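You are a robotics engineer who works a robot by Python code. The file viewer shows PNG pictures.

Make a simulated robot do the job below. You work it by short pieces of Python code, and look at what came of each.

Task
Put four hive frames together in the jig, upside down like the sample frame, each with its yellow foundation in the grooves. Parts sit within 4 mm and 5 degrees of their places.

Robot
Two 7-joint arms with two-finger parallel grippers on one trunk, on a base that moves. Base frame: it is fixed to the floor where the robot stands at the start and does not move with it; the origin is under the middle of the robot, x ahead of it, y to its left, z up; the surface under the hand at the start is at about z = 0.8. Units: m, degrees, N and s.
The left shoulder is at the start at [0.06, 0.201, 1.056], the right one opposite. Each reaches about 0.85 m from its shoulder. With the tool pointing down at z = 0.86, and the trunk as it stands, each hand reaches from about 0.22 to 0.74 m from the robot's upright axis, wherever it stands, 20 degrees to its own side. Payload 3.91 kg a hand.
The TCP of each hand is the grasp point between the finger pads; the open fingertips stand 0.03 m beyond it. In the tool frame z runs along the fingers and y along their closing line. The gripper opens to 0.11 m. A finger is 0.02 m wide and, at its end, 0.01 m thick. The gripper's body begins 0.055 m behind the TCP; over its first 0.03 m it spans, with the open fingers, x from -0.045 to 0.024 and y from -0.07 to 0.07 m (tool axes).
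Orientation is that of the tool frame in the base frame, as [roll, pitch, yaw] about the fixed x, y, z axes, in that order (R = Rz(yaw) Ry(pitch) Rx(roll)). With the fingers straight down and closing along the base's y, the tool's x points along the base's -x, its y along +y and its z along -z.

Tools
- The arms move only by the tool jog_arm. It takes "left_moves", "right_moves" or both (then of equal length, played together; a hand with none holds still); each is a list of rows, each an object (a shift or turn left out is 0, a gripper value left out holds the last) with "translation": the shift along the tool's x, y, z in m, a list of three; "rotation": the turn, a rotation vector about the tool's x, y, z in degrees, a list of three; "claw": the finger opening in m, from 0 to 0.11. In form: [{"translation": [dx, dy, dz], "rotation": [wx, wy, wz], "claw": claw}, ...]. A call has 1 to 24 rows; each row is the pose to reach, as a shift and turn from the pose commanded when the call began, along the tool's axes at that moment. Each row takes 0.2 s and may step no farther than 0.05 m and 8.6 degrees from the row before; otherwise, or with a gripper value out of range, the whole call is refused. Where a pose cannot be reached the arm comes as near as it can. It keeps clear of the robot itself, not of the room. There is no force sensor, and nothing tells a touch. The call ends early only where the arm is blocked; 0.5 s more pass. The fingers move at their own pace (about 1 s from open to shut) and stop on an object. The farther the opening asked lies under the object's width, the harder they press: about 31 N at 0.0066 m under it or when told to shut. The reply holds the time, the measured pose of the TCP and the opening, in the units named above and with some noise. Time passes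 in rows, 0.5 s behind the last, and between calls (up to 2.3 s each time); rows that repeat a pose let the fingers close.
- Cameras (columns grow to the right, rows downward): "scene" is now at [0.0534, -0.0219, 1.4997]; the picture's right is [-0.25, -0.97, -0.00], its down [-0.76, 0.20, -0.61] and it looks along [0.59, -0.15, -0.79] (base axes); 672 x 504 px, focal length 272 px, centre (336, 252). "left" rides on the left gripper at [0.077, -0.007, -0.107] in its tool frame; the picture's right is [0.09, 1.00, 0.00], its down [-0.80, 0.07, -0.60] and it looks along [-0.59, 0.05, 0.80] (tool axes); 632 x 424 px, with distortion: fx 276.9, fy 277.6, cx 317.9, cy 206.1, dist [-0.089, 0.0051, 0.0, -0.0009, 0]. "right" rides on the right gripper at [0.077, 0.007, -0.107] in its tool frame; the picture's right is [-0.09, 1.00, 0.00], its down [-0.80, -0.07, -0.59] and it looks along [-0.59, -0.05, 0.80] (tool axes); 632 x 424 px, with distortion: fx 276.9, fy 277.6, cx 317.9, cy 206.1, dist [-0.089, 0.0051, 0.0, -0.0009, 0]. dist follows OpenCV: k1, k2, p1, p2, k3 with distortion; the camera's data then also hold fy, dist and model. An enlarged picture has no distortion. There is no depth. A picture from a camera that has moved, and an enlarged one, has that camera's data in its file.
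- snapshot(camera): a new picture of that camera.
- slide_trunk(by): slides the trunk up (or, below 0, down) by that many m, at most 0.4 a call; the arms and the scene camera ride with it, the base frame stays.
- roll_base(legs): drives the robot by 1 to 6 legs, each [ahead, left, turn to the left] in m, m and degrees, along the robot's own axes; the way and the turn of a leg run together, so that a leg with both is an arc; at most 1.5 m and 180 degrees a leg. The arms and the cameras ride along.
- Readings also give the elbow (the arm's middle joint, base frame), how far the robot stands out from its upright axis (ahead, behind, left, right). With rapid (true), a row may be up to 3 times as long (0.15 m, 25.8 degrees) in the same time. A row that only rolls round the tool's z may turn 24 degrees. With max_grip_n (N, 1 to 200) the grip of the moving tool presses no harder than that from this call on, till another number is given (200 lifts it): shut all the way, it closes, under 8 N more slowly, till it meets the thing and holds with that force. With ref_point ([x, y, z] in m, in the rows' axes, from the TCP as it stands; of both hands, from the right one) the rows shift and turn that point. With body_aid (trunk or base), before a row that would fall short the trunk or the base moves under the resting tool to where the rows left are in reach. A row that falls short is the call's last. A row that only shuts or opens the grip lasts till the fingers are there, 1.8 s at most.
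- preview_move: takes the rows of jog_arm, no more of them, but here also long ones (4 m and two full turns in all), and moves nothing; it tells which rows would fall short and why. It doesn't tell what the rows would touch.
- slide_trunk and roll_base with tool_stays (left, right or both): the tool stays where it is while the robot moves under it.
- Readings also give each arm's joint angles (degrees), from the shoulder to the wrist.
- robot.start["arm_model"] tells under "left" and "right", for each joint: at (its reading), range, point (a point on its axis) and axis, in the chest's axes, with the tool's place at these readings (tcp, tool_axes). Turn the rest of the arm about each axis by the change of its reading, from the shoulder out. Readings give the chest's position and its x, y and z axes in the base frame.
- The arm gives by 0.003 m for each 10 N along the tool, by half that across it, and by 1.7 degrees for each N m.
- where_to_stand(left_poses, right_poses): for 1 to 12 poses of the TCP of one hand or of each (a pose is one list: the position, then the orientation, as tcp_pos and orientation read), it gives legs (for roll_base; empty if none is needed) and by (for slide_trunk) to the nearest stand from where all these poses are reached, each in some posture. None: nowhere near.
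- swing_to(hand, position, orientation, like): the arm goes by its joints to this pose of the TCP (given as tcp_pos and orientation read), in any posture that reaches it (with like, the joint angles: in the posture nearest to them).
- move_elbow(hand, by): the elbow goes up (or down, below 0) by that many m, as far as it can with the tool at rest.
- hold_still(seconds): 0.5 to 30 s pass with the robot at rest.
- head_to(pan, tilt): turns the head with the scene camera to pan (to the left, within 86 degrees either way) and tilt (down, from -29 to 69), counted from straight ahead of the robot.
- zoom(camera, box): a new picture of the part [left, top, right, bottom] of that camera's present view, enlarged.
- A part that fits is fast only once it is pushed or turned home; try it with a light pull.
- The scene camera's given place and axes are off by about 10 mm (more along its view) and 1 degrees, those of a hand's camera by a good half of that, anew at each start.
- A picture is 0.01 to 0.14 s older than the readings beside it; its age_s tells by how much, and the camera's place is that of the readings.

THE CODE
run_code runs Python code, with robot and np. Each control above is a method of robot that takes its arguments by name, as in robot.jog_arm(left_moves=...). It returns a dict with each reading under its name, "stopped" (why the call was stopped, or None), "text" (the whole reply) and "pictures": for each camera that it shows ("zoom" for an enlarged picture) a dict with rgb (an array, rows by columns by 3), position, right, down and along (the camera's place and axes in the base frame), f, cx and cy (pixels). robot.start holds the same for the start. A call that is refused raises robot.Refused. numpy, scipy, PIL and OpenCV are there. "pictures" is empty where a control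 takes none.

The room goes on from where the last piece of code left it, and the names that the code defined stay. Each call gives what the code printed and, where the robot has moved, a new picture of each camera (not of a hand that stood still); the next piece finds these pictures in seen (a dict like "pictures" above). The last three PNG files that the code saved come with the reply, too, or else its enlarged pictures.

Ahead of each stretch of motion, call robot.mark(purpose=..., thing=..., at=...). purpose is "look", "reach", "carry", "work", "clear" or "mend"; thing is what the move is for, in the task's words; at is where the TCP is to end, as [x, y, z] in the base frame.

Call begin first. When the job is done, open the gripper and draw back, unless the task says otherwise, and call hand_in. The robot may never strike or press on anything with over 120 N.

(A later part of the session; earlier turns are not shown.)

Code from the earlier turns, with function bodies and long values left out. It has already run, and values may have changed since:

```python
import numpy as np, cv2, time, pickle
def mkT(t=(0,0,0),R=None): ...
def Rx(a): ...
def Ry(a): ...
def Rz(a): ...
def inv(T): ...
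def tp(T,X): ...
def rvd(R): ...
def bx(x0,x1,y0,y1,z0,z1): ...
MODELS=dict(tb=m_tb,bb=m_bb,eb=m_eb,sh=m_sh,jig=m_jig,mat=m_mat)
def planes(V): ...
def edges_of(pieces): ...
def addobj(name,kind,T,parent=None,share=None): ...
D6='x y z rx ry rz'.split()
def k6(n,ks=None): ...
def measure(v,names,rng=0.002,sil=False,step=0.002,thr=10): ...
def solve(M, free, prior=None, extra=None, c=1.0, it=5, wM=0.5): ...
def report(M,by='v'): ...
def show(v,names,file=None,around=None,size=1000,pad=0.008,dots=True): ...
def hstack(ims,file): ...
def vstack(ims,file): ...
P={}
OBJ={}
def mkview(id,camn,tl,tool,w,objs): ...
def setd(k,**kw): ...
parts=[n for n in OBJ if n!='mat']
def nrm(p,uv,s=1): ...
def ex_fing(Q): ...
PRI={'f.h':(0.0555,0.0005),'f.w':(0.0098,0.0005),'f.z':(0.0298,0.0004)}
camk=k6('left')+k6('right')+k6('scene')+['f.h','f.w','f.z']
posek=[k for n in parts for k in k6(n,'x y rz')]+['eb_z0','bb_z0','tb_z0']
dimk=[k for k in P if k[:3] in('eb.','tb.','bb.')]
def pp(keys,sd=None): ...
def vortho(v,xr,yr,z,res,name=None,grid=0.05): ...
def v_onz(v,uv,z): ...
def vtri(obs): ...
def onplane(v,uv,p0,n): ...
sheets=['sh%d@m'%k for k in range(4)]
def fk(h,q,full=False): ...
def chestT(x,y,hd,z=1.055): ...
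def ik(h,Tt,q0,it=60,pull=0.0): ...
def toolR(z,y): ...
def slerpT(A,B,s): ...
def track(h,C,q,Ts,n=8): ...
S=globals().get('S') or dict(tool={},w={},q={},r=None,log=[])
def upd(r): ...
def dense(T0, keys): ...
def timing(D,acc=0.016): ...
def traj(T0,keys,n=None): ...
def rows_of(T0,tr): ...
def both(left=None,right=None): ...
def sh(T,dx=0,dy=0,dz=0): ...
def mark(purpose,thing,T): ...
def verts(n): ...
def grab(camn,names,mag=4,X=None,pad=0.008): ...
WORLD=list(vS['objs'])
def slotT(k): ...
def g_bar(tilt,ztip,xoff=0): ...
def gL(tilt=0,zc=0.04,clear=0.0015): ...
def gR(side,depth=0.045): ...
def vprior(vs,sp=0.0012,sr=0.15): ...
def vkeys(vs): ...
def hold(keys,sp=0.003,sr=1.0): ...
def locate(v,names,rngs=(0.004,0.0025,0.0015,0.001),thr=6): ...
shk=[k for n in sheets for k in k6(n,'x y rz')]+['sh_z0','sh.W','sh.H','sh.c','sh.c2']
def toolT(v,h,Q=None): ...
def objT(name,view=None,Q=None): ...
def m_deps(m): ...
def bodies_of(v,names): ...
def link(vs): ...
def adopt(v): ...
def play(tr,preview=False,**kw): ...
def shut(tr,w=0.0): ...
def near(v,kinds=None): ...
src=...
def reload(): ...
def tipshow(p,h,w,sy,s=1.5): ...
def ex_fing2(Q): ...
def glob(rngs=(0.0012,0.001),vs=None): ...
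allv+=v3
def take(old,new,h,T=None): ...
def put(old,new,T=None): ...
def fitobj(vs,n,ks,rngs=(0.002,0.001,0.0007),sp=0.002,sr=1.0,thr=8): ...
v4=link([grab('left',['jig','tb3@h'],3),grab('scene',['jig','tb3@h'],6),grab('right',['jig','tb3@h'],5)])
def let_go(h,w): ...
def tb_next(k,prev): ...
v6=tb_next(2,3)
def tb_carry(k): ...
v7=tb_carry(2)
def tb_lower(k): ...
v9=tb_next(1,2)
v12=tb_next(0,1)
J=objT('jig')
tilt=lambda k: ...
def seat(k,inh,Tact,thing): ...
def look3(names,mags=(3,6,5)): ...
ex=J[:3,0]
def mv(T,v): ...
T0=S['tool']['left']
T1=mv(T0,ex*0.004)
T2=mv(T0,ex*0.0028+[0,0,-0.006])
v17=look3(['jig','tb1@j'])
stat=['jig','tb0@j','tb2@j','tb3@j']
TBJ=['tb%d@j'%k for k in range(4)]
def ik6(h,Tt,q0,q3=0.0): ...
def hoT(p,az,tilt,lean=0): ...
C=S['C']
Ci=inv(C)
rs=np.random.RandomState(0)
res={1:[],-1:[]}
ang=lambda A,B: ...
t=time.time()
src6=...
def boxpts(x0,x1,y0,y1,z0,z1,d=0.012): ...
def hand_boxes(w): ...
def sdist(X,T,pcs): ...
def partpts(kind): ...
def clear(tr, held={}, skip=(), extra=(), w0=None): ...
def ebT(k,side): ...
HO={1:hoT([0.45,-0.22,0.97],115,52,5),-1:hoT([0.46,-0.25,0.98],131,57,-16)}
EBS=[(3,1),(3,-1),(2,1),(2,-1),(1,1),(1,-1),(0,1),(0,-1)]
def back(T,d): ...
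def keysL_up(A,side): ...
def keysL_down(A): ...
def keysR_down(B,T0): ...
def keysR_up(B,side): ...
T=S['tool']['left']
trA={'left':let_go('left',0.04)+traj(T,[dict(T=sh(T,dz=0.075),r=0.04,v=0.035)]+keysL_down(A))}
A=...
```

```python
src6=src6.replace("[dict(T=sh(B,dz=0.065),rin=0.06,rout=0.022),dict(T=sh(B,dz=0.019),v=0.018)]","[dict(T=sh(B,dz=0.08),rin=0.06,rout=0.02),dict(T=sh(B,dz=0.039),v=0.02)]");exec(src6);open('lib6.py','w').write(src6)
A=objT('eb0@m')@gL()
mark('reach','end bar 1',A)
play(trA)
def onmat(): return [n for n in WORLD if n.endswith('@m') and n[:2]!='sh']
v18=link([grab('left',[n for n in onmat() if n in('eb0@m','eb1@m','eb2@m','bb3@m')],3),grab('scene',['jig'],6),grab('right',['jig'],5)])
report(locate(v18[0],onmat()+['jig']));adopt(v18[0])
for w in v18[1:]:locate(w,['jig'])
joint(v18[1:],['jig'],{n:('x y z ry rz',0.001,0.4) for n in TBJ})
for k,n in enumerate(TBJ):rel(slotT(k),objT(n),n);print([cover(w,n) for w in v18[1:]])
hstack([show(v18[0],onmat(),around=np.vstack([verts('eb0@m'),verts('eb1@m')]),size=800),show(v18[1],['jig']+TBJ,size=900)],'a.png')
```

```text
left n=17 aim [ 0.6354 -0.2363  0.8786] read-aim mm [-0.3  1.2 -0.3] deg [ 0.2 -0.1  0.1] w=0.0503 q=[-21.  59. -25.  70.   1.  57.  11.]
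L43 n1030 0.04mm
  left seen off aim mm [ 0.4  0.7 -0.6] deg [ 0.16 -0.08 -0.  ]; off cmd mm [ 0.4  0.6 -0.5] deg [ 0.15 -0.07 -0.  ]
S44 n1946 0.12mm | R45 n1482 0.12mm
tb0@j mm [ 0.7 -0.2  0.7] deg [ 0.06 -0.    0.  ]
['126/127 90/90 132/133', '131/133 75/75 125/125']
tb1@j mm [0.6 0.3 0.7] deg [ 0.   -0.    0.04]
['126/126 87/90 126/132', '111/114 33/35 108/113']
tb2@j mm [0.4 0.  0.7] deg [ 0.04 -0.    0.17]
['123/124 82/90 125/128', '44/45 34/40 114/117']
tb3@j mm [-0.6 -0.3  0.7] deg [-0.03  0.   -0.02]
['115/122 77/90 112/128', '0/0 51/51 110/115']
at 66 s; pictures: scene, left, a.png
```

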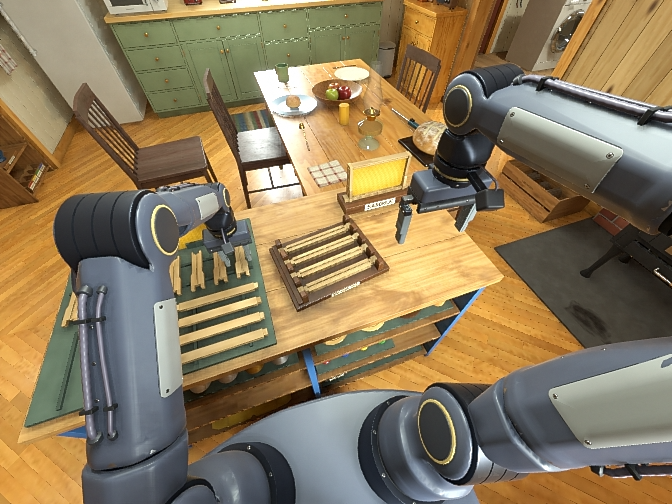

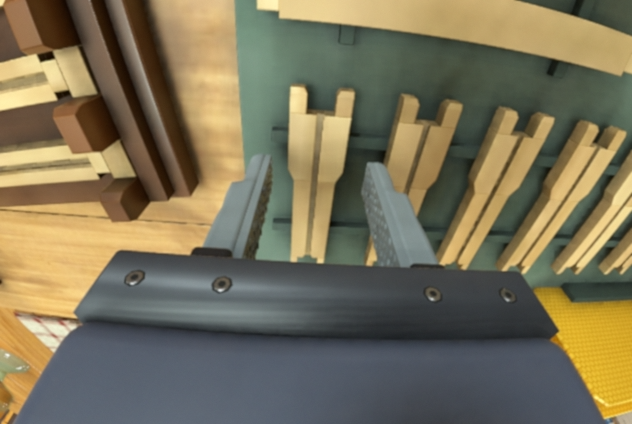

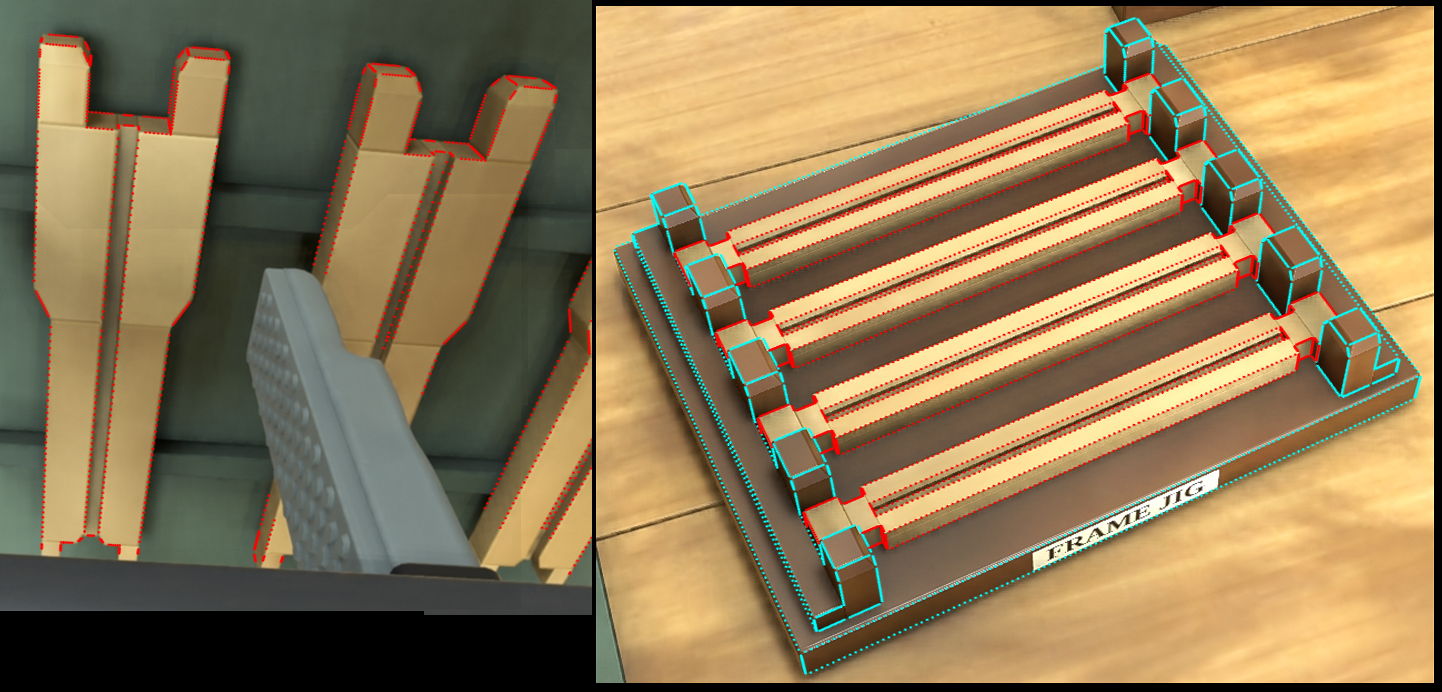

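```python
src=src.replace("loft((s*p0,s*p1,a,b,0),(s*p0,s*p1,a,b,ph-pcz),(s*p0,s*p1,a+pc,b-pc,ph))","loft((s*p0,s*p1,a,b,0),(s*p0,s*p1,a,b,ph-P['jig.pxz']),(s*(p0+P['jig.px']*(1-pcz/P['jig.pxz'])),s*p1,a,b,ph-pcz),(s*(p0+P['jig.px']),s*p1,a+pc,b-pc,ph))").replace("bx(s*r0,s*r1,-rw/2,rw/2,0,rh)","bx(s*r0,s*r1,-rw/2,rw/2,0,rh)")
setd('jig',px=3,pxz=10);reload();exec(src6)
jk=[k for k in P if k.startswith('jig.') and k.split('.')[1] not in D6]
for k in jk:PRI[k]=(P[k],0.001)
PRI['jig.r0']=(0.1269,0.0002);PRI['jig.pxz']=(0.010,0.0005)
v18x=grab('left',['jig','tb3@j','tb2@j'],3);v18[0]['tiles']+=v18x['tiles']
OBJ['jig']['keys']['z']='jig.z'
for n in TBJ:OBJ[n]['keys']['z']='jig.z';P[n+'.ry']=0
keyv=allv+[v4[0],v4[1],v6[0],v7[0],v9[0],v12[0]]+v18
tbk=[k for n in TBJ for k in k6(n,'x y rz')]
def glob2(vs,names,extra_free=[],rngs=(0.0012,0.0008)):
    for rng in rngs:
        M=sum([measure(v,[n for n in names if n in v['objs'] and not(n in('tb0@j','tb1@j') and int(v['id'][1:])<43)],rng,step=0.004,thr=6) for v in vs],[])
        free=camk+posek+dimk+jk+k6('jig','x y z rz')+vkeys(vs)+shk+extra_free
        sd=solve(M,free,{**hold(posek+shk+extra_free),**PRI,**vprior(vs,0.001,0.1)},ex_fing2,c=0.5,it=3,wM=0.4)
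    report(M);return sd
sd=glob2(keyv,parts+['jig']+sheets+TBJ,tbk)
pp(camk,sd);pp(dimk);pp(jk+k6('jig','x y z rz'));pp(['eb_z0','bb_z0','tb_z0','sh_z0'])
J=objT('jig')
for k,n in enumerate(TBJ):rel(slotT(k),objT(n),n)
hstack([show(v18[0],['jig']+TBJ,around=tp(J,[[-0.15,-0.03,0],[-0.08,-0.03,0.04],[-0.15,0.12,0],[-0.08,0.12,0.04]]),size=900),show(v18[2],['jig']+TBJ,around=tp(J,[[0.15,-0.12,0],[0.08,-0.12,0.04],[0.15,0.02,0],[0.08,0.02,0.04]]),size=900)],'a.png')
```

```text
S0 n2756 0.08mm | R0 n2767 0.08mm | L0 n2577 0.08mm | S1 n3607 0.08mm | L2 n2958 0.08mm | R3 n1804 0.08mm | L4 n1215 0.05mm | L5 n822 0.04mm | L6 n147 0.10mm | S7 n601 0.19mm | L12 n1242 0.07mm | L14 n210 0.14mm | L19 n1108 0.07mm | L26 n928 0.09mm | L43 n1134 0.05mm | S44 n1364 0.11mm | R45 n1006 0.12mm
left.x=-0.91(0.15), left.y=-1.84(0.26), left.z=1.99(0.51), left.rx=-0.09(0.04), left.ry=0.27(0.05), left.rz=0.21(0.04), right.x=5.29(0.23), right.y=-3.52(0.31), right.z=-2.06(0.51), right.rx=-0.18(0.07), right.ry=-0.27(0.07), right.rz=0.46(0.06), scene.x=-7.01(0.88), scene.y=-3.01(0.94), scene.z=17.15(0.87), scene.rx=0.34(0.07), scene.ry=-0.31(0.07), scene.rz=-0.12(0.06), f.h=55.98(0.14), f.w=9.71(0.07), f.z=29.69(0.38)
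eb.L=140.50, eb.T=9.71, eb.W1=35.20, eb.W2=27.20, eb.f1=14.23, eb.g1=16.52, eb.z1=50.21, eb.z2=58.27, eb.f2=10.04, eb.g2=16.50, eb.gw=3.94, eb.gd=3.12, eb.cz=3.05, eb.cy=1.72, eb.cx=1.22, eb.c2=1.62, tb.L=252.31, tb.W=25.18, tb.H=13.82, tb.Li=200.26, tb.nl=10.50, tb.nw=16.26, tb.gw=6.99, tb.gd=4.95, bb.L=220.55, bb.W=22.18, bb.H=9.89, bb.Li=199.35, bb.tw=16.20, bb.th=9.54
jig.L=298.98, jig.W=236.45, jig.H=18.95, jig.r0=127.10, jig.r1=140.02, jig.rw=224.36, jig.rh=11.60, jig.p0=111.01, jig.p1=126.86, jig.pw=25.92, jig.pe=20.87, jig.ph=36.06, jig.pc=2.91, jig.pcz=5.96, jig.pit=52.16, jig.px=3.15, jig.pxz=9.62, jig.x=559.56, jig.y=-483.14, jig.z=820.47, jig.rz=-0.05
eb_z0=822.58, bb_z0=827.36, tb_z0=817.59, sh_z0=810.46
tb0@j mm [0.6 0.1 0. ] deg [0.   0.   0.03]
tb1@j mm [0.5 0.6 0. ] deg [0.   0.   0.08]
tb2@j mm [0.4 0.3 0. ] deg [0.   0.   0.26]
tb3@j mm [-0.7  0.   0. ] deg [0.   0.   0.13]
at 66 s; pictures: a.png
```

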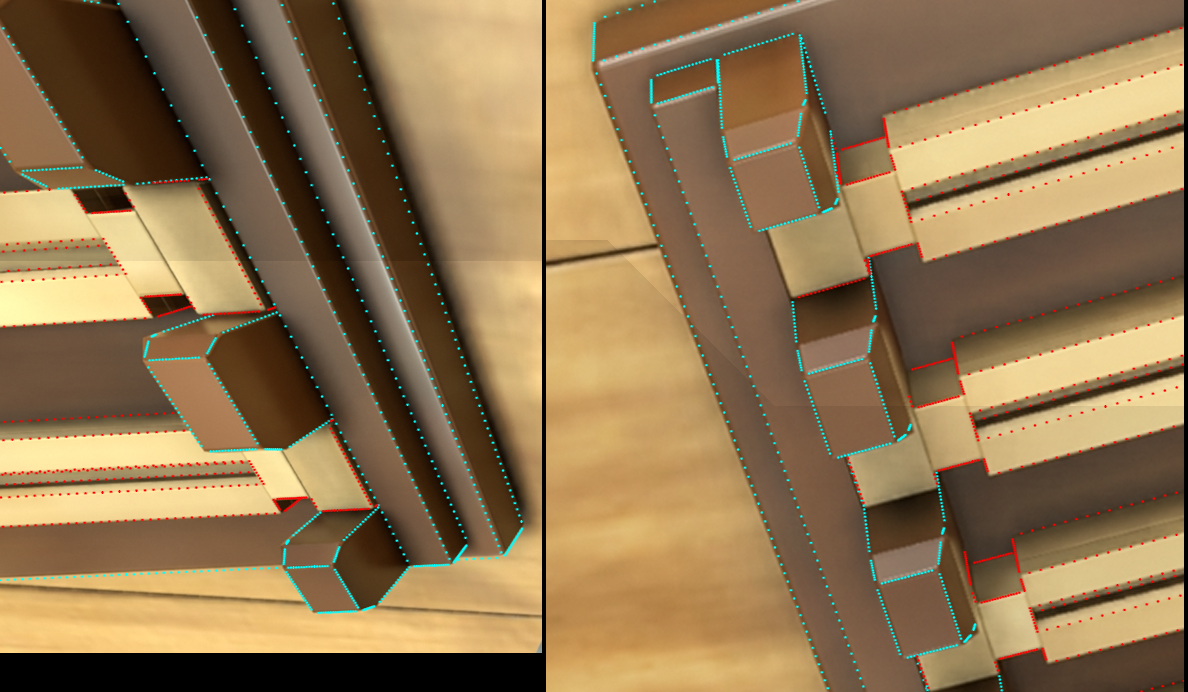

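```python
S['tool']['right']=toolT(v18[2],'right');rebase('right');adopt(v18[0])
i=0;k,s=EBS[0];A=objT('eb0@m')@gL()
mark('reach','end bar 1',A)
play({'left':shut(traj(S['tool']['left'],[dict(T=A,v=0.012)]))})
assert 0.032<S['w']['left']<0.037
take('eb0@m','eb0@L','left')
Hr=HO[s]@gR(s)
trC=both(left=keysL_up(S['tool']['left'],s),right=[dict(T=back(Hr,0.065),claw=0.035)]);play(trC,True)
mark('carry','end bar 1 (to the other hand, to stand it up)',HO[s]@gL())
play(trC)
v19=link([grab('left',['eb0@L','jig'],3),grab('right',['eb0@L']+onmat(),3.5),grab('scene',['eb0@L','jig'],6)])
hstack([show(v,['eb0@L'],size=600,pad=0.03) for v in v19],'a.png')
```

```text
left seen off aim mm [-0.1 -0.2  0.4] deg [-0.02  0.01 -0.02]; off cmd mm [ 0.2  0.3 -0.1] deg [ 0.12 -0.06 -0.02]
left n=4 aim [ 0.6354 -0.2366  0.8491] read-aim mm [-1.5  2.2  1.3] deg [-0.1  0.3 -0. ] w=0.0339 q=[-19.  61. -24.  69.   2.  54.  10.]
12 rows; every row is in reach
left n=12 aim [ 0.4595 -0.2322  1.0154] read-aim mm [-0.4  1.1 -0.4] deg [ 0.1  0.2 -0.2] w=0.0339 q=[  3.  10.  10. 123.  18.  26. -62.]
right n=12 aim [ 0.5287 -0.3492  1.0875] read-aim mm [-2.6  1.6  1.5] deg [-0.   0.2 -0. ] w=0.0345 q=[-2. 55. 29. 53.  8. 97. -8.]
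at 72 s; pictures: scene, right, left, a.png
```

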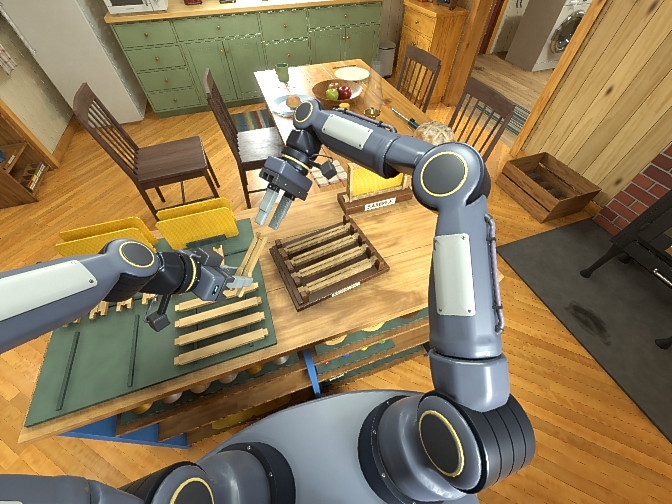

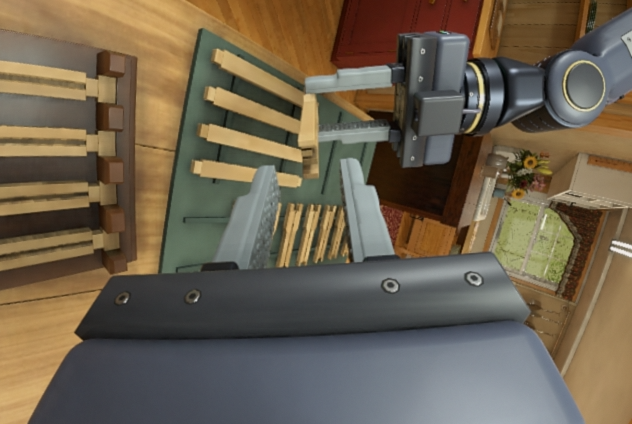

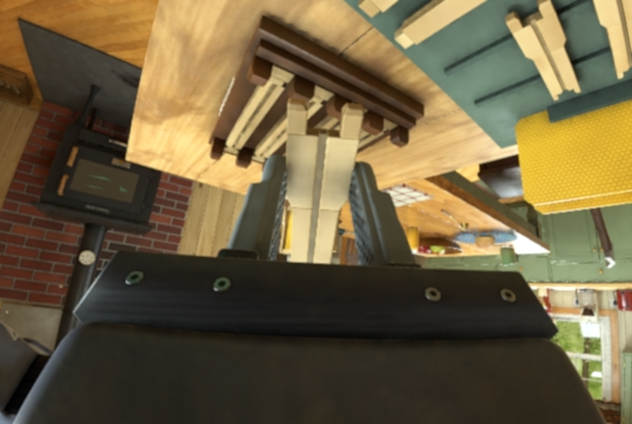

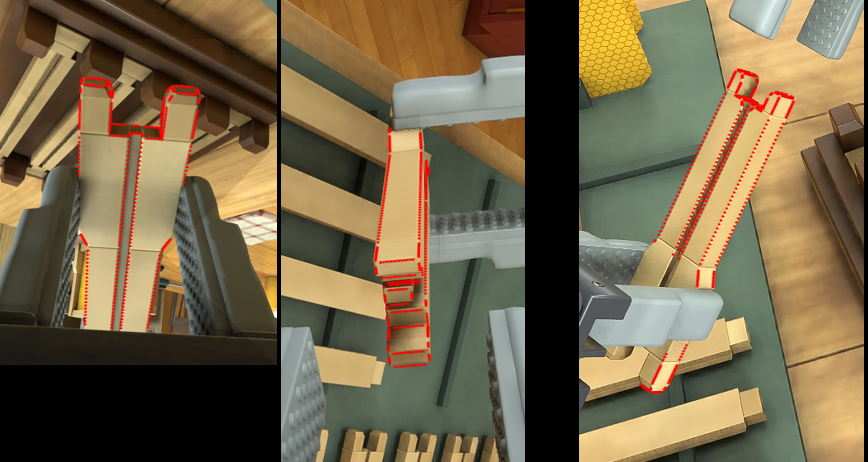

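```python
def statics(): return ['jig']+onmat()+[n for n in WORLD if n.endswith('@j')]
def fit_pre(v,n):
    for w in v:locate(w,statics())
    sd=joint(v,statics(),{n:('x y z rx ry rz',0.0015,1.0)},rngs=(0.003,0.002,0.0012,0.0008));adopt(v[0]);adopt(v[1])
    rel(inv(gL()),objT(n),'in left hand');print([cover(w,n) for w in v])
fit_pre(v19,'eb0@L')
def handover(i):
    k,s=EBS[i];n='eb%d@L'%i;W=S['tool']['left']@objT(n);G=W@gR(s);TL=S['tool']['left'];TR=S['tool']['right']
    tR=traj(TR,[dict(T=back(G,0.045),r=0.005,v=0.02),dict(T=G,v=0.02)]);tR=shut(tR)
    tL=[(TL,None)]*len(tR)+[(TL,0.05)]+traj(TL,[dict(T=back(TL,0.035),v=0.02)])
    mark('reach','end bar %d (take it by the narrow end)'%(i+1),G)
    return {'left':tL,'right':tR}
trD=handover(0);play(trD,True)
n_=len(trD['right'])
play({'right':trD['right']})
print(S['w'])
```

```text
L47 n1352 0.14mm | R48 n1535 0.07mm | S49 n2304 0.14mm
  left seen off aim mm [-0.5 -0.1  0.7] deg [ 0.09  0.09 -0.19]; off cmd mm [-0.4  0.1  0.6] deg [ 0.16  0.05 -0.19]
  right seen off aim mm [-0.6  0.7  0.4] deg [-0.03  0.14 -0.04]; off cmd mm [-0.1  0.1  0.1] deg [-0.04  0.05 -0.05]
in left hand mm [-0.6  0.   0.1] deg [-0.05  0.24 -0.07]
['117/119 54/54 11/12', '21/21 43/43 106/106', '24/24 70/70 131/133']
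10 rows; every row is in reach
right n=6 aim [ 0.5012 -0.3058  1.0481] read-aim mm [-0.6  0.3  1.9] deg [-0.  -0.2  0.2] w=0.0099 q=[-3. 54. 29. 66.  9. 85. -9.]
{'left': 0.0339, 'right': 0.0099}
at 74 s; pictures: scene, right
```

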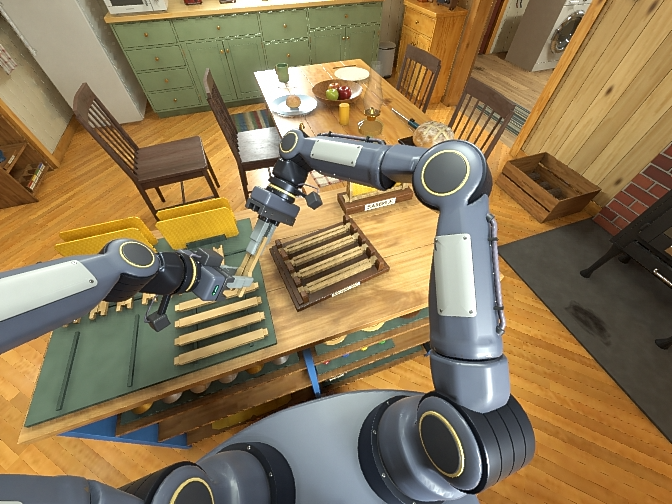

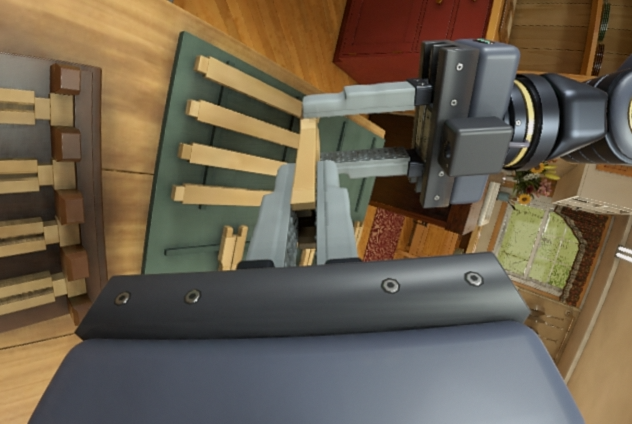

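```python
def left_off(i):
    TL=S['tool']['left'];W=TL@objT('eb%d@L'%i)
    mark('clear','end bar %d'%(i+1),back(TL,0.035))
    play({'left':let_go('left',0.05)+traj(TL,[dict(T=back(TL,0.035),v=0.02)])})
    n='eb%d@R'%i;addobj(n,'eb',inv(S['tool']['right'])@W,parent='right');WORLD.remove('eb%d@L'%i);WORLD.append(n)
    v=link([grab('left',[n,'jig'],3),grab('right',[n]+[a for a in onmat() if a[:2]=='bb']+['jig'],3.5),grab('scene',[n,'jig'],6)])
    for w in v:locate(w,statics())
    sd=joint(v,statics(),{n:('x y z rx ry rz',0.0015,1.0)},rngs=(0.003,0.002,0.0012,0.0008));adopt(v[0]);adopt(v[1])
    rel(inv(gR(EBS[i][1])),objT(n),'in right hand');pp(k6(n),sd);print([cover(w,n) for w in v]);return v
v20=left_off(0)
hstack([show(v,['eb0@R'],size=700,pad=0.015) for v in v20],'a.png')
```

```text
left n=4 aim [ 0.45   -0.2128  1.0437] read-aim mm [ 0.1  0.4 -0.6] deg [-0.   0.1  0.1] w=0.0500 q=[  4.   4.   9. 123.  18.  33. -62.]
L50 n1481 0.16mm | R51 n1175 0.08mm | S52 n2304 0.15mm
  left seen off aim mm [-0.7  0.3  0.1] deg [-0.01  0.1  -0.01]; off cmd mm [-1.   0.4  0.5] deg [ 0.14  0.14 -0.2 ]
  right seen off aim mm [0.6 0.2 0.3] deg [-0.04 -0.17  0.24]; off cmd mm [0.3 0.2 0.2] deg [-0.06 -0.06  0.13]
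in right hand mm [0.2 0.5 0. ] deg [-0.1  -0.05 -0.19]
eb0@R.x=0.54(0.17), eb0@R.y=0.17(0.17), eb0@R.z=126.46(0.22), eb0@R.rx=-0.05(0.08), eb0@R.ry=-0.10(0.07), eb0@R.rz=0.19(0.46)
['125/128 57/58 34/34', '62/62 38/38 57/61', '71/71 81/83 34/42']
at 76 s; pictures: scene, left, a.png
```

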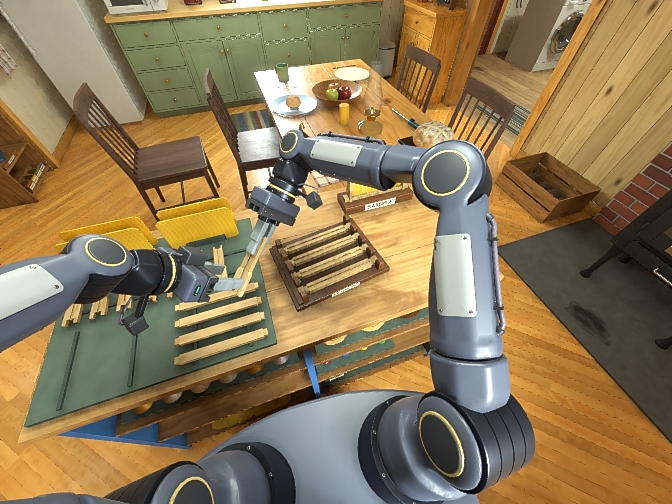

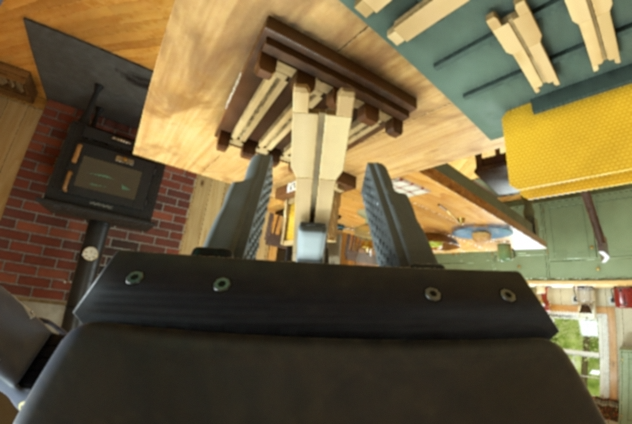

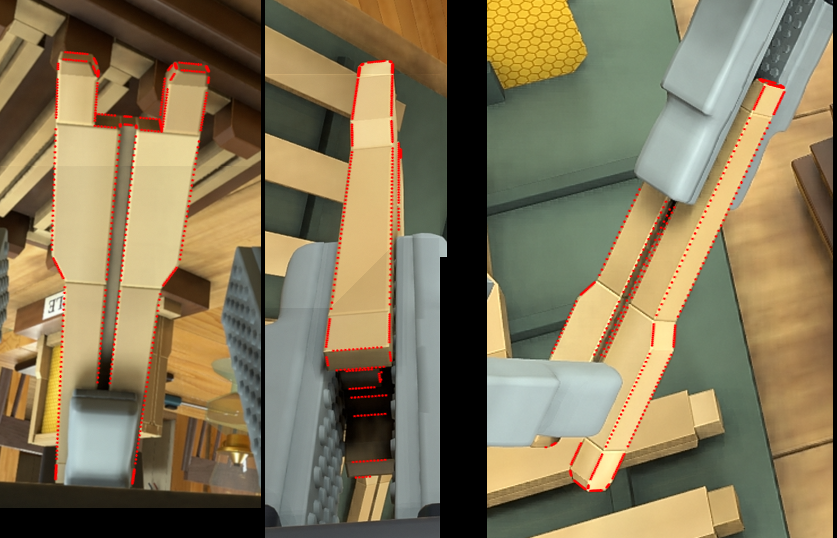

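```python
def placeT(i): k,s=EBS[i];return ebT(k,s)@inv(objT('eb%d@R'%i))
def to_jig(i,go=True):
    B=placeT(i);n='eb%d@R'%i
    tr=both(left=keysL_down(objT('eb%d@m'%(i+1))@gL()) if i<7 else None,right=keysR_down(B,None))
    clear(tr,{'right':('eb',objT(n))});r=play(tr,True)
    assert 'every row is in reach' in r['text']
    if not go:return
    mark('carry','end bar %d'%(i+1),B)
    play(tr)
    return fit_hover(i)
def target_pts(i):
    k,s=EBS[i];return tp(objT('tb%d@j'%k),boxpts(s*0.03,s*0.145,-0.075,0.06,0,0.03,0.02))
def fit_hover(i,left=True):
    k,s=EBS[i];n='eb%d@R'%i;X=np.vstack([verts(n),target_pts(i)])
    vl=[grab('left',[a for a in onmat() if a in('eb%d@m'%(i+1),'eb%d@m'%(i+2),'eb%d@m'%(i+3),'bb3@m')],3)] if left and i<7 else []
    v=link([grab('right',[],3.5,X=X),grab('scene',[n,'jig'],6)]+vl)
    for w in v:locate(w,statics())
    sd=joint(v,statics(),{n:('x y z rx ry rz',0.0004,0.2),'tb%d@j'%k:('x y rz',0.0004,0.15)});adopt(v[0])
    if vl:adopt(vl[0])
    rel(ebT(k,s),objT(n,v[0]),'bar over its place');print([cover(w,n) for w in v[:2]]);return v
v21=to_jig(0)
def pic_place(v,i,names=None,size=800,file='a.png'):
    k,s=EBS[i];n=[a for a in WORLD if a.startswith('eb%d@'%i)][0];X=np.vstack([tp(objT(n,v[0]),bx(-.005,.005,-.018,.018,0,0.07)),tp(ebT(k,s),bx(-0.03,0.035,-0.04,0.035,0,0.03))])
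    hstack([show(w,[n,'jig']+[a for a in WORLD if a.endswith('@j') and a!=n],around=X,size=size,pad=0.002) for w in v[:2]],file)
pic_place(v21,0)
```

```text
clear left 152 148 136 128 119 117 104 91 79 55 31 21:eb1@m
  clear right 117 103 90 79 69 63 75 70 45 28 11:jig 6:jig
  clear hands 49 58 74 97 105 118 151 189 227 253 254 254
12 rows; every row is in reach
left n=12 aim [ 0.6409 -0.1737  0.8791] read-aim mm [-0.8 -0.5 -1.8] deg [-0.1 -0.1  0.3] w=0.0500 q=[-11.  53. -17.  72.  -8.  56.  10.]
right n=12 aim [ 0.6437 -0.584   0.9859] read-aim mm [-1.3  0.8  1.8] deg [0.4 0.1 0. ] w=0.0099 q=[ -3.  60.   4.  38. -23.  85.  -5.]
R54 n556 0.12mm | S55 n2181 0.12mm | L53 n889 0.04mm
  right seen off aim mm [0.1 0.  0.6] deg [ 0.19 -0.07 -0.  ]; off cmd mm [0.  0.  0.4] deg [ 0.16 -0.03  0.01]
  left seen off aim mm [ 0.3 -1.2 -0.9] deg [-0.15 -0.04  0.27]; off cmd mm [-0.2 -1.  -0.6] deg [-0.07  0.03  0.16]
bar over its place mm [ 0.4 -0.1 39.8] deg [-0.06 -0.16  0.04]
['62/62 38/38 57/61', '110/111 63/63 42/44']
at 79 s; pictures: scene, right, left, a.png
```

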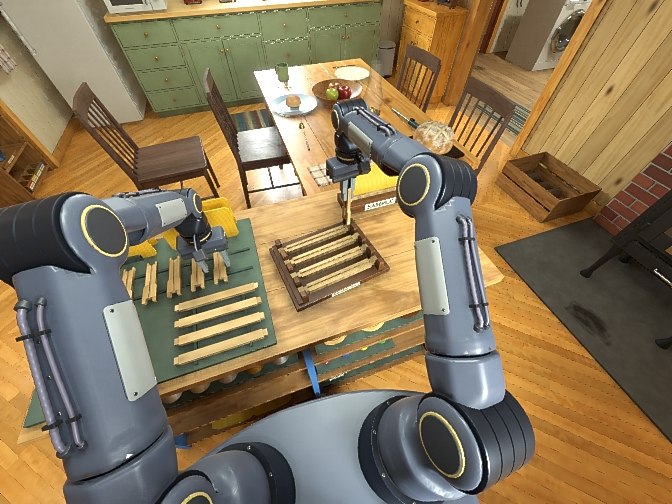

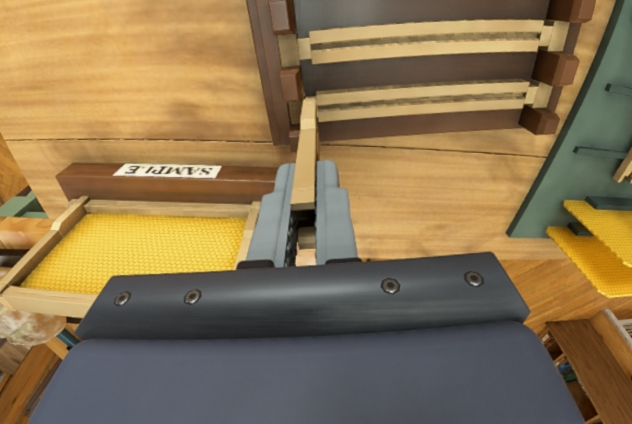

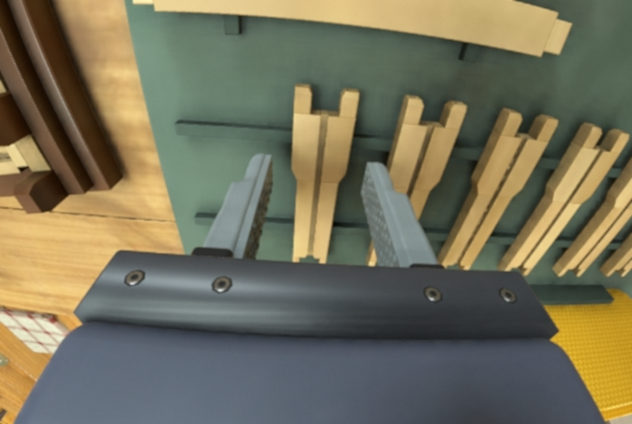

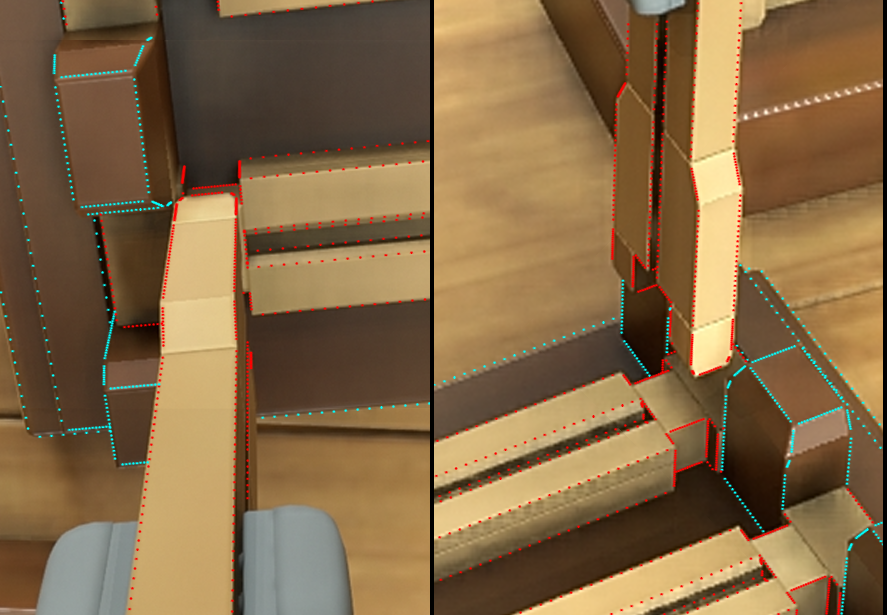

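```python
def left_pick_rows(i): return shut(traj(S['tool']['left'],[dict(T=objT('eb%d@m'%i)@gL(),v=0.012)]))
def fit_seat(i,label='bar in its place',tbfree='x y z ry rz'):
    k,s=EBS[i];n='eb%d@R'%i;X=np.vstack([verts(n),target_pts(i)])
    v=link([grab('right',[],3.5,X=X),grab('scene',[n,'jig'],6)])
    v[0]['T']=slerpT(v[0]['T'],v[0]['Tread'],0.7)
    for w in v:locate(w,[a for a in statics() if a!='tb%d@j'%k])
    old=objT(n);pr={}
    sd=joint(v,statics(),{n:('x y z rx ry rz',0.0015,0.6),'tb%d@j'%k:('x y rz',0.0005,0.2)},rngs=(0.003,0.002,0.0012,0.0008))
    D=rel(ebT(k,s),objT(n,v[0]),label);rel(old,objT(n),'  slip in hand');rel(slotT(k),objT('tb%d@j'%k),'  top bar');print('  tool over aim mm',((toolT(v[0],'right')[:3,3]-S['tool']['right'][:3,3])*1000).round(1),[cover(w,n) for w in v],[cover(w,'tb%d@j'%k) for w in v]);return v,D
B=placeT(0)
mark('carry','end bar 1',B)
play({'right':traj(S['tool']['right'],[dict(T=sh(B,dz=0.03),r=0.003,v=0.01),dict(T=sh(B,dz=0.008),v=0.008)]),'left':left_pick_rows(1)},tol=9)
assert 0.032<S['w']['left']<0.037;take('eb1@m','eb1@L','left')
v22,D_=fit_seat(0);pic_place(v22,0)
```

```text
right n=5 aim [ 0.6438 -0.5841  0.9548] read-aim mm [-1.   0.5  1. ] deg [-0.1  0.4 -0. ] w=0.0099 q=[ -2.  61.   6.  41. -26.  81.  -4.]
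left n=5 aim [ 0.6409 -0.1737  0.8491] read-aim mm [-0.4  2.2 -0.1] deg [ 0.3  0.3 -0. ] w=0.0341 q=[ -9.  56. -17.  73.  -8.  52.  10.]
R56 n569 0.13mm | S57 n2117 0.13mm
bar in its place mm [0.6 0.5 7.4] deg [0.36 0.08 0.07]
  slip in hand mm [-0.   0.2  0.1] deg [ 0.07  0.   -0.03]
  top bar mm [-0.5  0.2  0. ] deg [0.   0.   0.08]
  tool over aim mm [ 0.4  0.5 -0.6] ['61/61 38/38 61/61', '105/107 62/62 42/44'] ['0/0 50/50 96/96', '118/125 77/90 65/82']
at 81 s; pictures: scene, right, left, a.png
```

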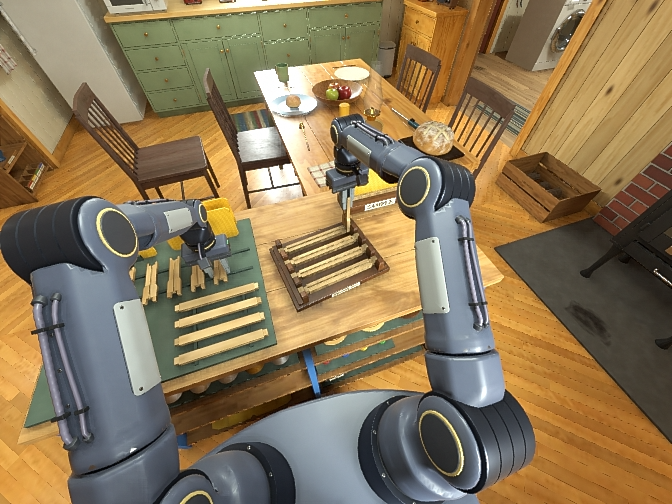

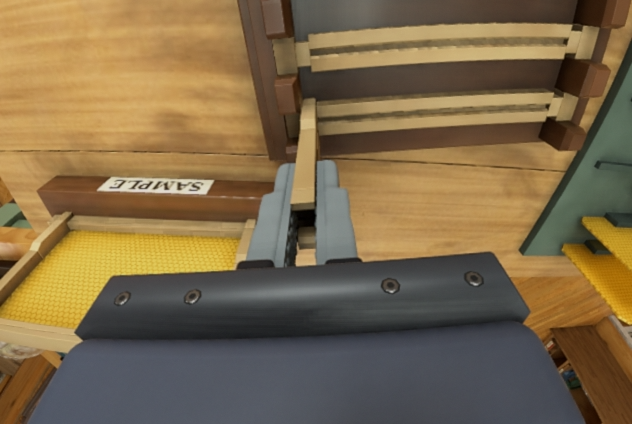

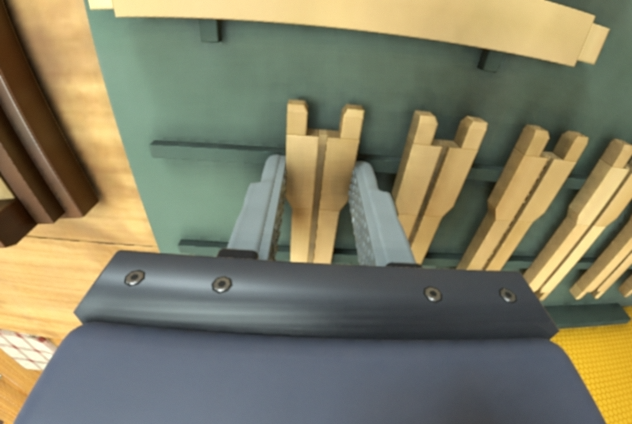

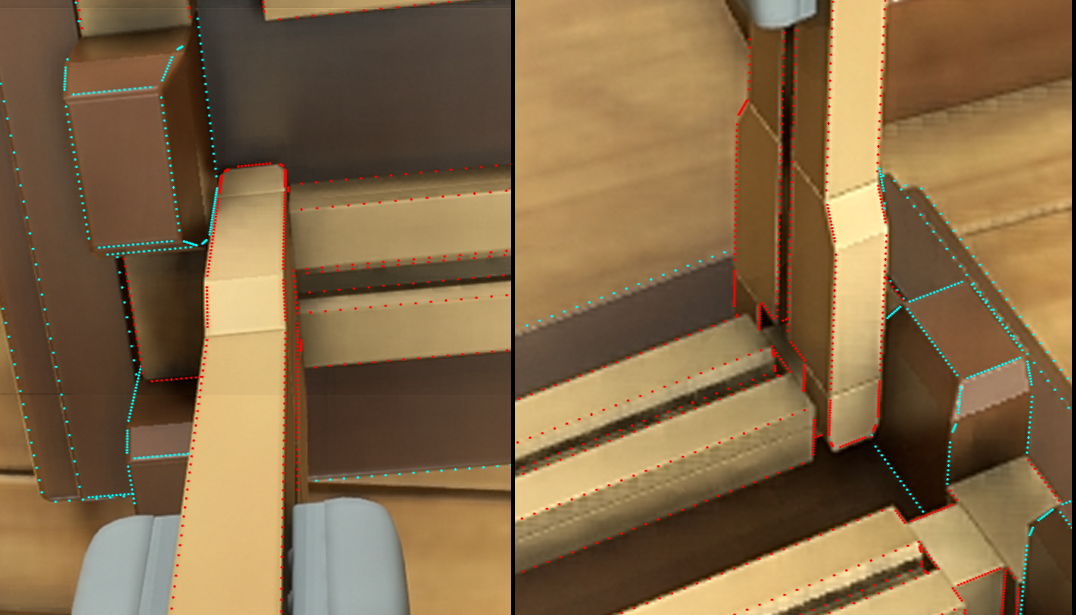

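```python
T=S['tool']['right'];G=sh(B,dz=-0.004)
mark('work','end bar 1 (push home)',B)
play({'right':traj(T,[dict(T=G,v=0.005)])},tol=12)
v23,D_=fit_seat(0);pic_place(v23,0)
```

```text
right n=3 aim [ 0.6438 -0.5841  0.9428] read-aim mm [-2.2  0.7  6.1] deg [-0.1  0.4 -0.1] w=0.0099 q=[ -2.  61.   6.  42. -26.  80.  -4.]
R58 n567 0.12mm | S59 n2123 0.13mm
bar in its place mm [0.6 1.1 0.9] deg [0.37 0.12 0.13]
  slip in hand mm [0.  0.4 0.3] deg [ 0.09 -0.01  0.05]
  top bar mm [-0.4 -0.   0. ] deg [0.   0.   0.03]
  tool over aim mm [-0.3  0.6  4.5] ['54/58 38/38 58/61', '96/96 62/62 42/44'] ['0/0 52/54 91/92', '116/124 74/90 62/78']
at 82 s; pictures: scene, right, a.png
```

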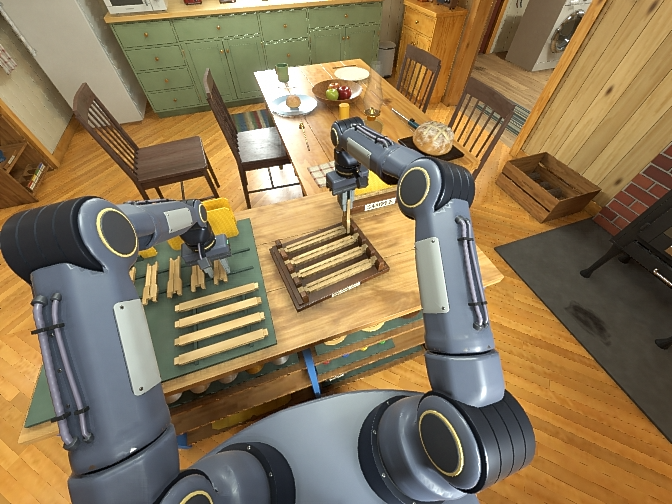

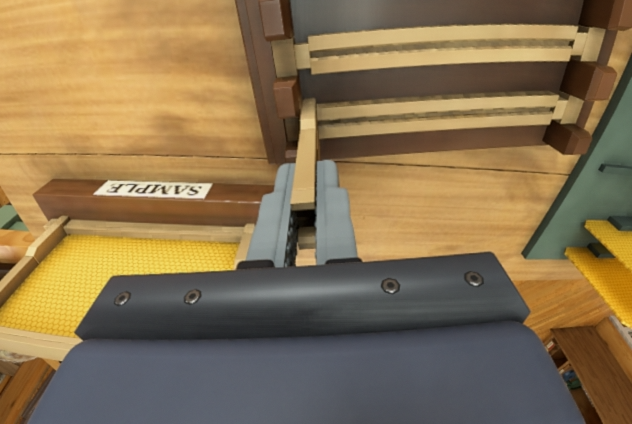

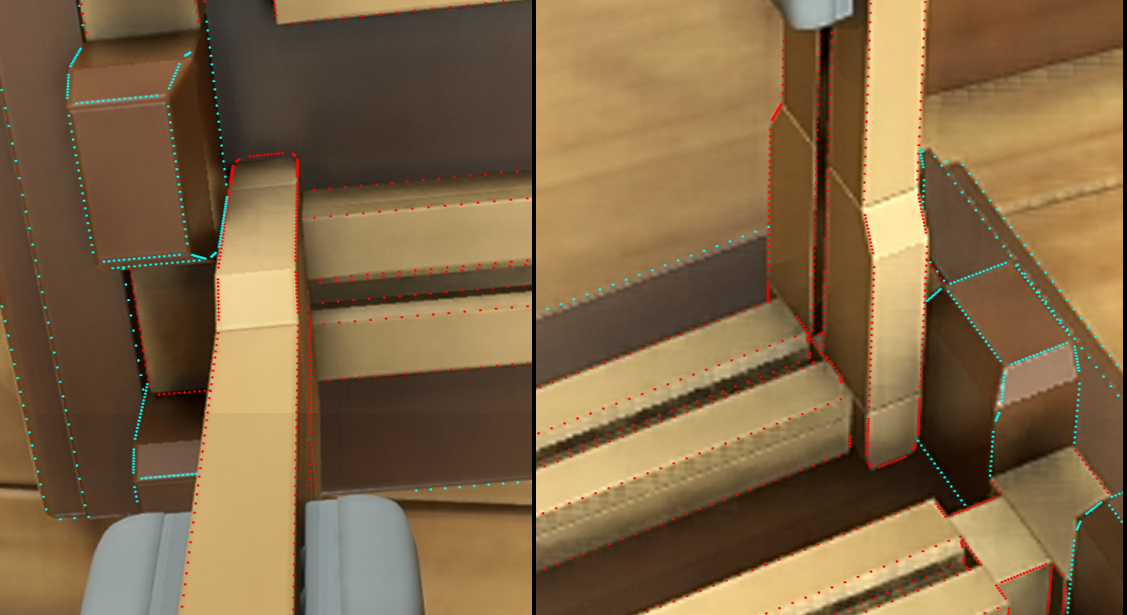

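```python
mark('work','end bar 1 (light pull to try the joint)',sh(B,dz=0.005))
play({'right':traj(S['tool']['right'],[dict(T=sh(B,dz=0.005),v=0.004)])},tol=12)
def fit_pull(i):
    k,s=EBS[i];n='eb%d@R'%i;t='tb%d@j'%k;X=np.vstack([verts(n),target_pts(i),verts(t)]);T0=objT(t)
    addobj('tbx','tb',T0);WORLD.remove(t);WORLD.append('tbx')
    v=link([grab('right',[],3.5,X=X),grab('scene',[n,'jig'],6)]);WORLD.remove('tbx');WORLD.append(t)
    for w in v:locate(w,[a for a in statics() if a!=t])
    joint(v,[a for a in statics() if a!=t],{n:('x y z rx ry rz',0.0007,0.3)})
    best=None
    for lift in(0,0.5,1):
      for lvl in(0,1):
        dz=(inv(T0)@objT(n,v[0]))[2,3]*lift;Tt=T0@(mkT([0,0,dz]) if lvl else mkT([0,0,dz*126/231],Ry(-s*np.degrees(dz/0.231))));addobj('tbx','tb',Tt)
        sc=sum(m['w'].sum() for w in v for m in measure(w,['tbx'],0.0005));print('lift',lift,'level',lvl,round(sc))
        if best is None or sc>best[0]:best=(sc,Tt)
    addobj('tbx','tb',best[1]);joint(v,[a for a in statics() if a!=t],{n:('x y z rx ry rz',0.0007,0.3),'tbx':('x y z rx ry rz',0.001,0.5)})
    rel(T0,objT('tbx'),'top bar moved');rel(ebT(k,s),objT(n,v[0]),'end bar moved');rel(objT('tbx')@inv(T0)@ebT(k,s),objT(n,v[0]),'end bar on top bar');return v
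v24=fit_pull(0)
hstack([show(w,['eb0@R','tbx'],size=900) for w in v24],'a.png')
```

```text
right n=3 aim [ 0.6438 -0.5841  0.9518] read-aim mm [-1.6  1.2 -0.1] deg [-0.1  0.3  0.1] w=0.0099 q=[ -2.  61.   6.  41. -26.  80.  -4.]
R60 n747 0.15mm | S61 n1896 0.13mm
lift 0 level 0 478
lift 0 level 1 478
lift 0.5 level 0 389
lift 0.5 level 1 236
lift 1 level 0 318
lift 1 level 1 155
R60 n1034 0.10mm | S61 n2108 0.14mm
top bar moved mm [-0.1  0.1  0.1] deg [0.07 0.1  0.17]
end bar moved mm [0.6 0.2 3.4] deg [0.28 0.12 0.26]
end bar on top bar mm [0.5 0.6 3.5] deg [0.36 0.21 0.09]
at 82 s; pictures: scene, right, a.png
```

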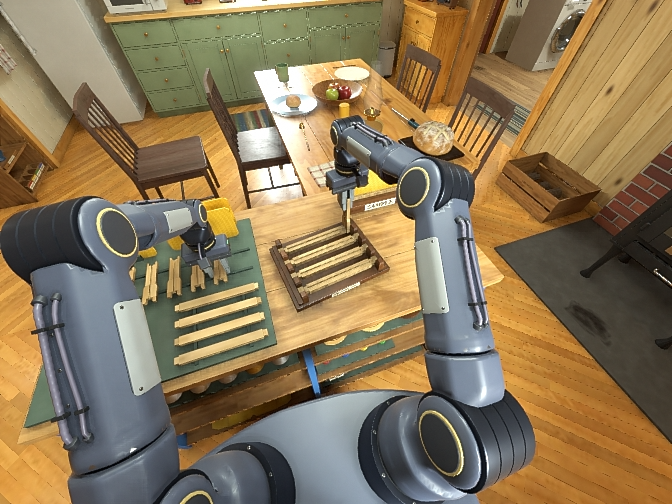

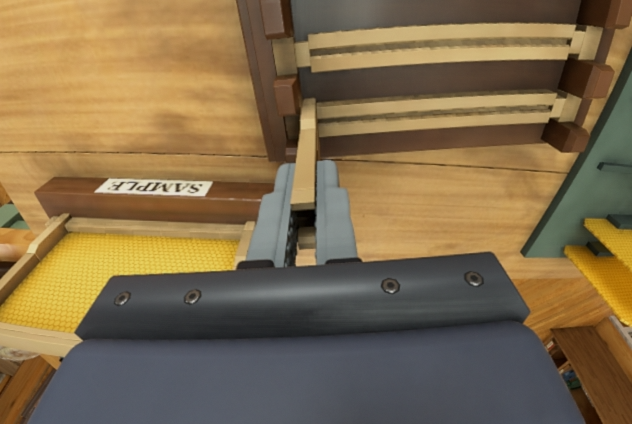

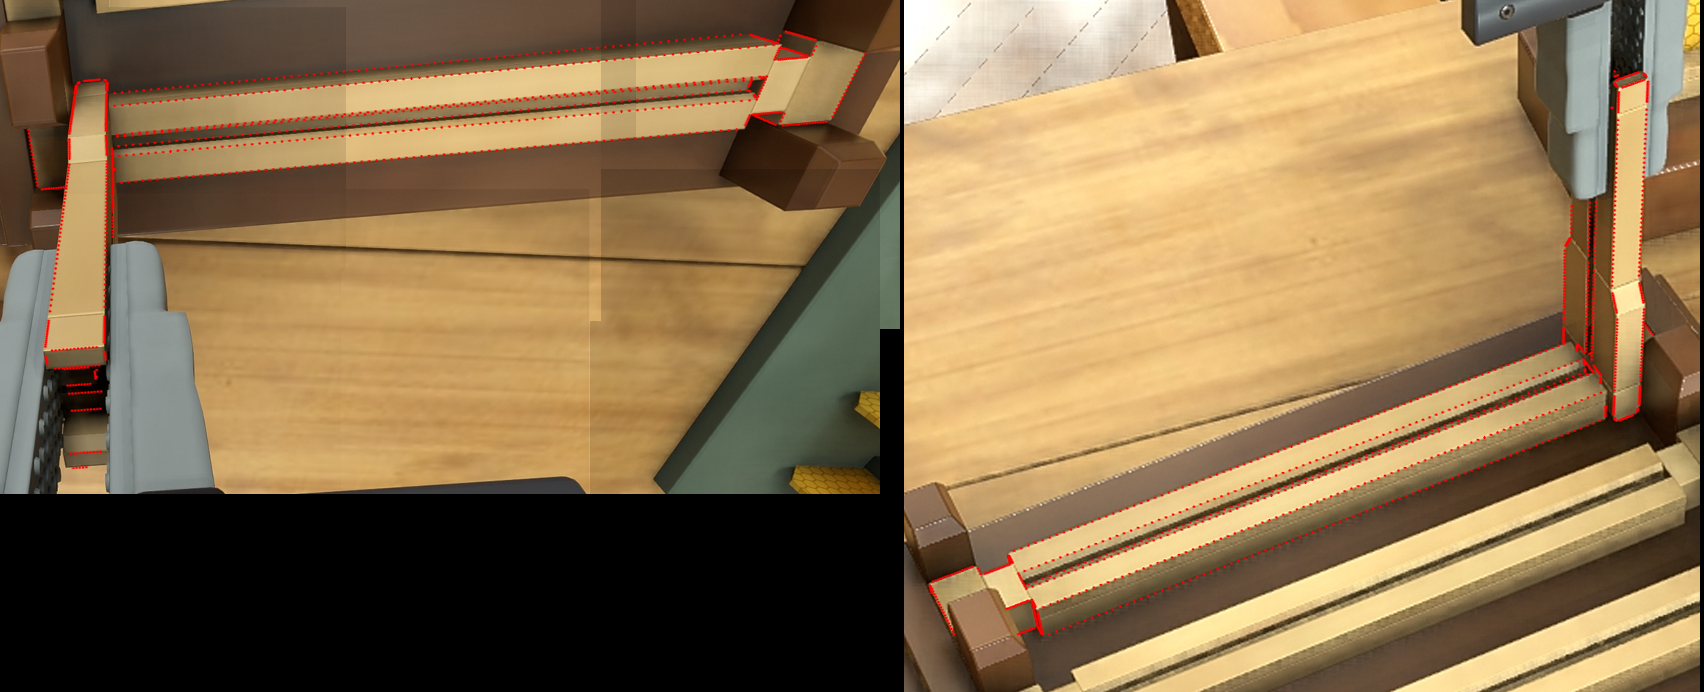

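```python
vs_=link([grab('right',[],4.5,X=boxpts(0.76,0.83,-0.80,-0.52,0.83,0.98,0.02))])[0]
locate(vs_,['jig']) if False else None
for k in D6:P[vs_['id']+'.'+k]=P[v24[0]['id']+'.'+k]
vs_['T']=v24[0]['T'].copy();vs_['tiles']+=v24[0]['tiles']
show(vs_,[],'a.png',around=boxpts(0.76,0.82,-0.84,-0.56,0.82,0.98,0.05),size=1700,dots=False);print(len(vs_['tiles']))
```

```text
12
at 82 s; pictures: a.png
```

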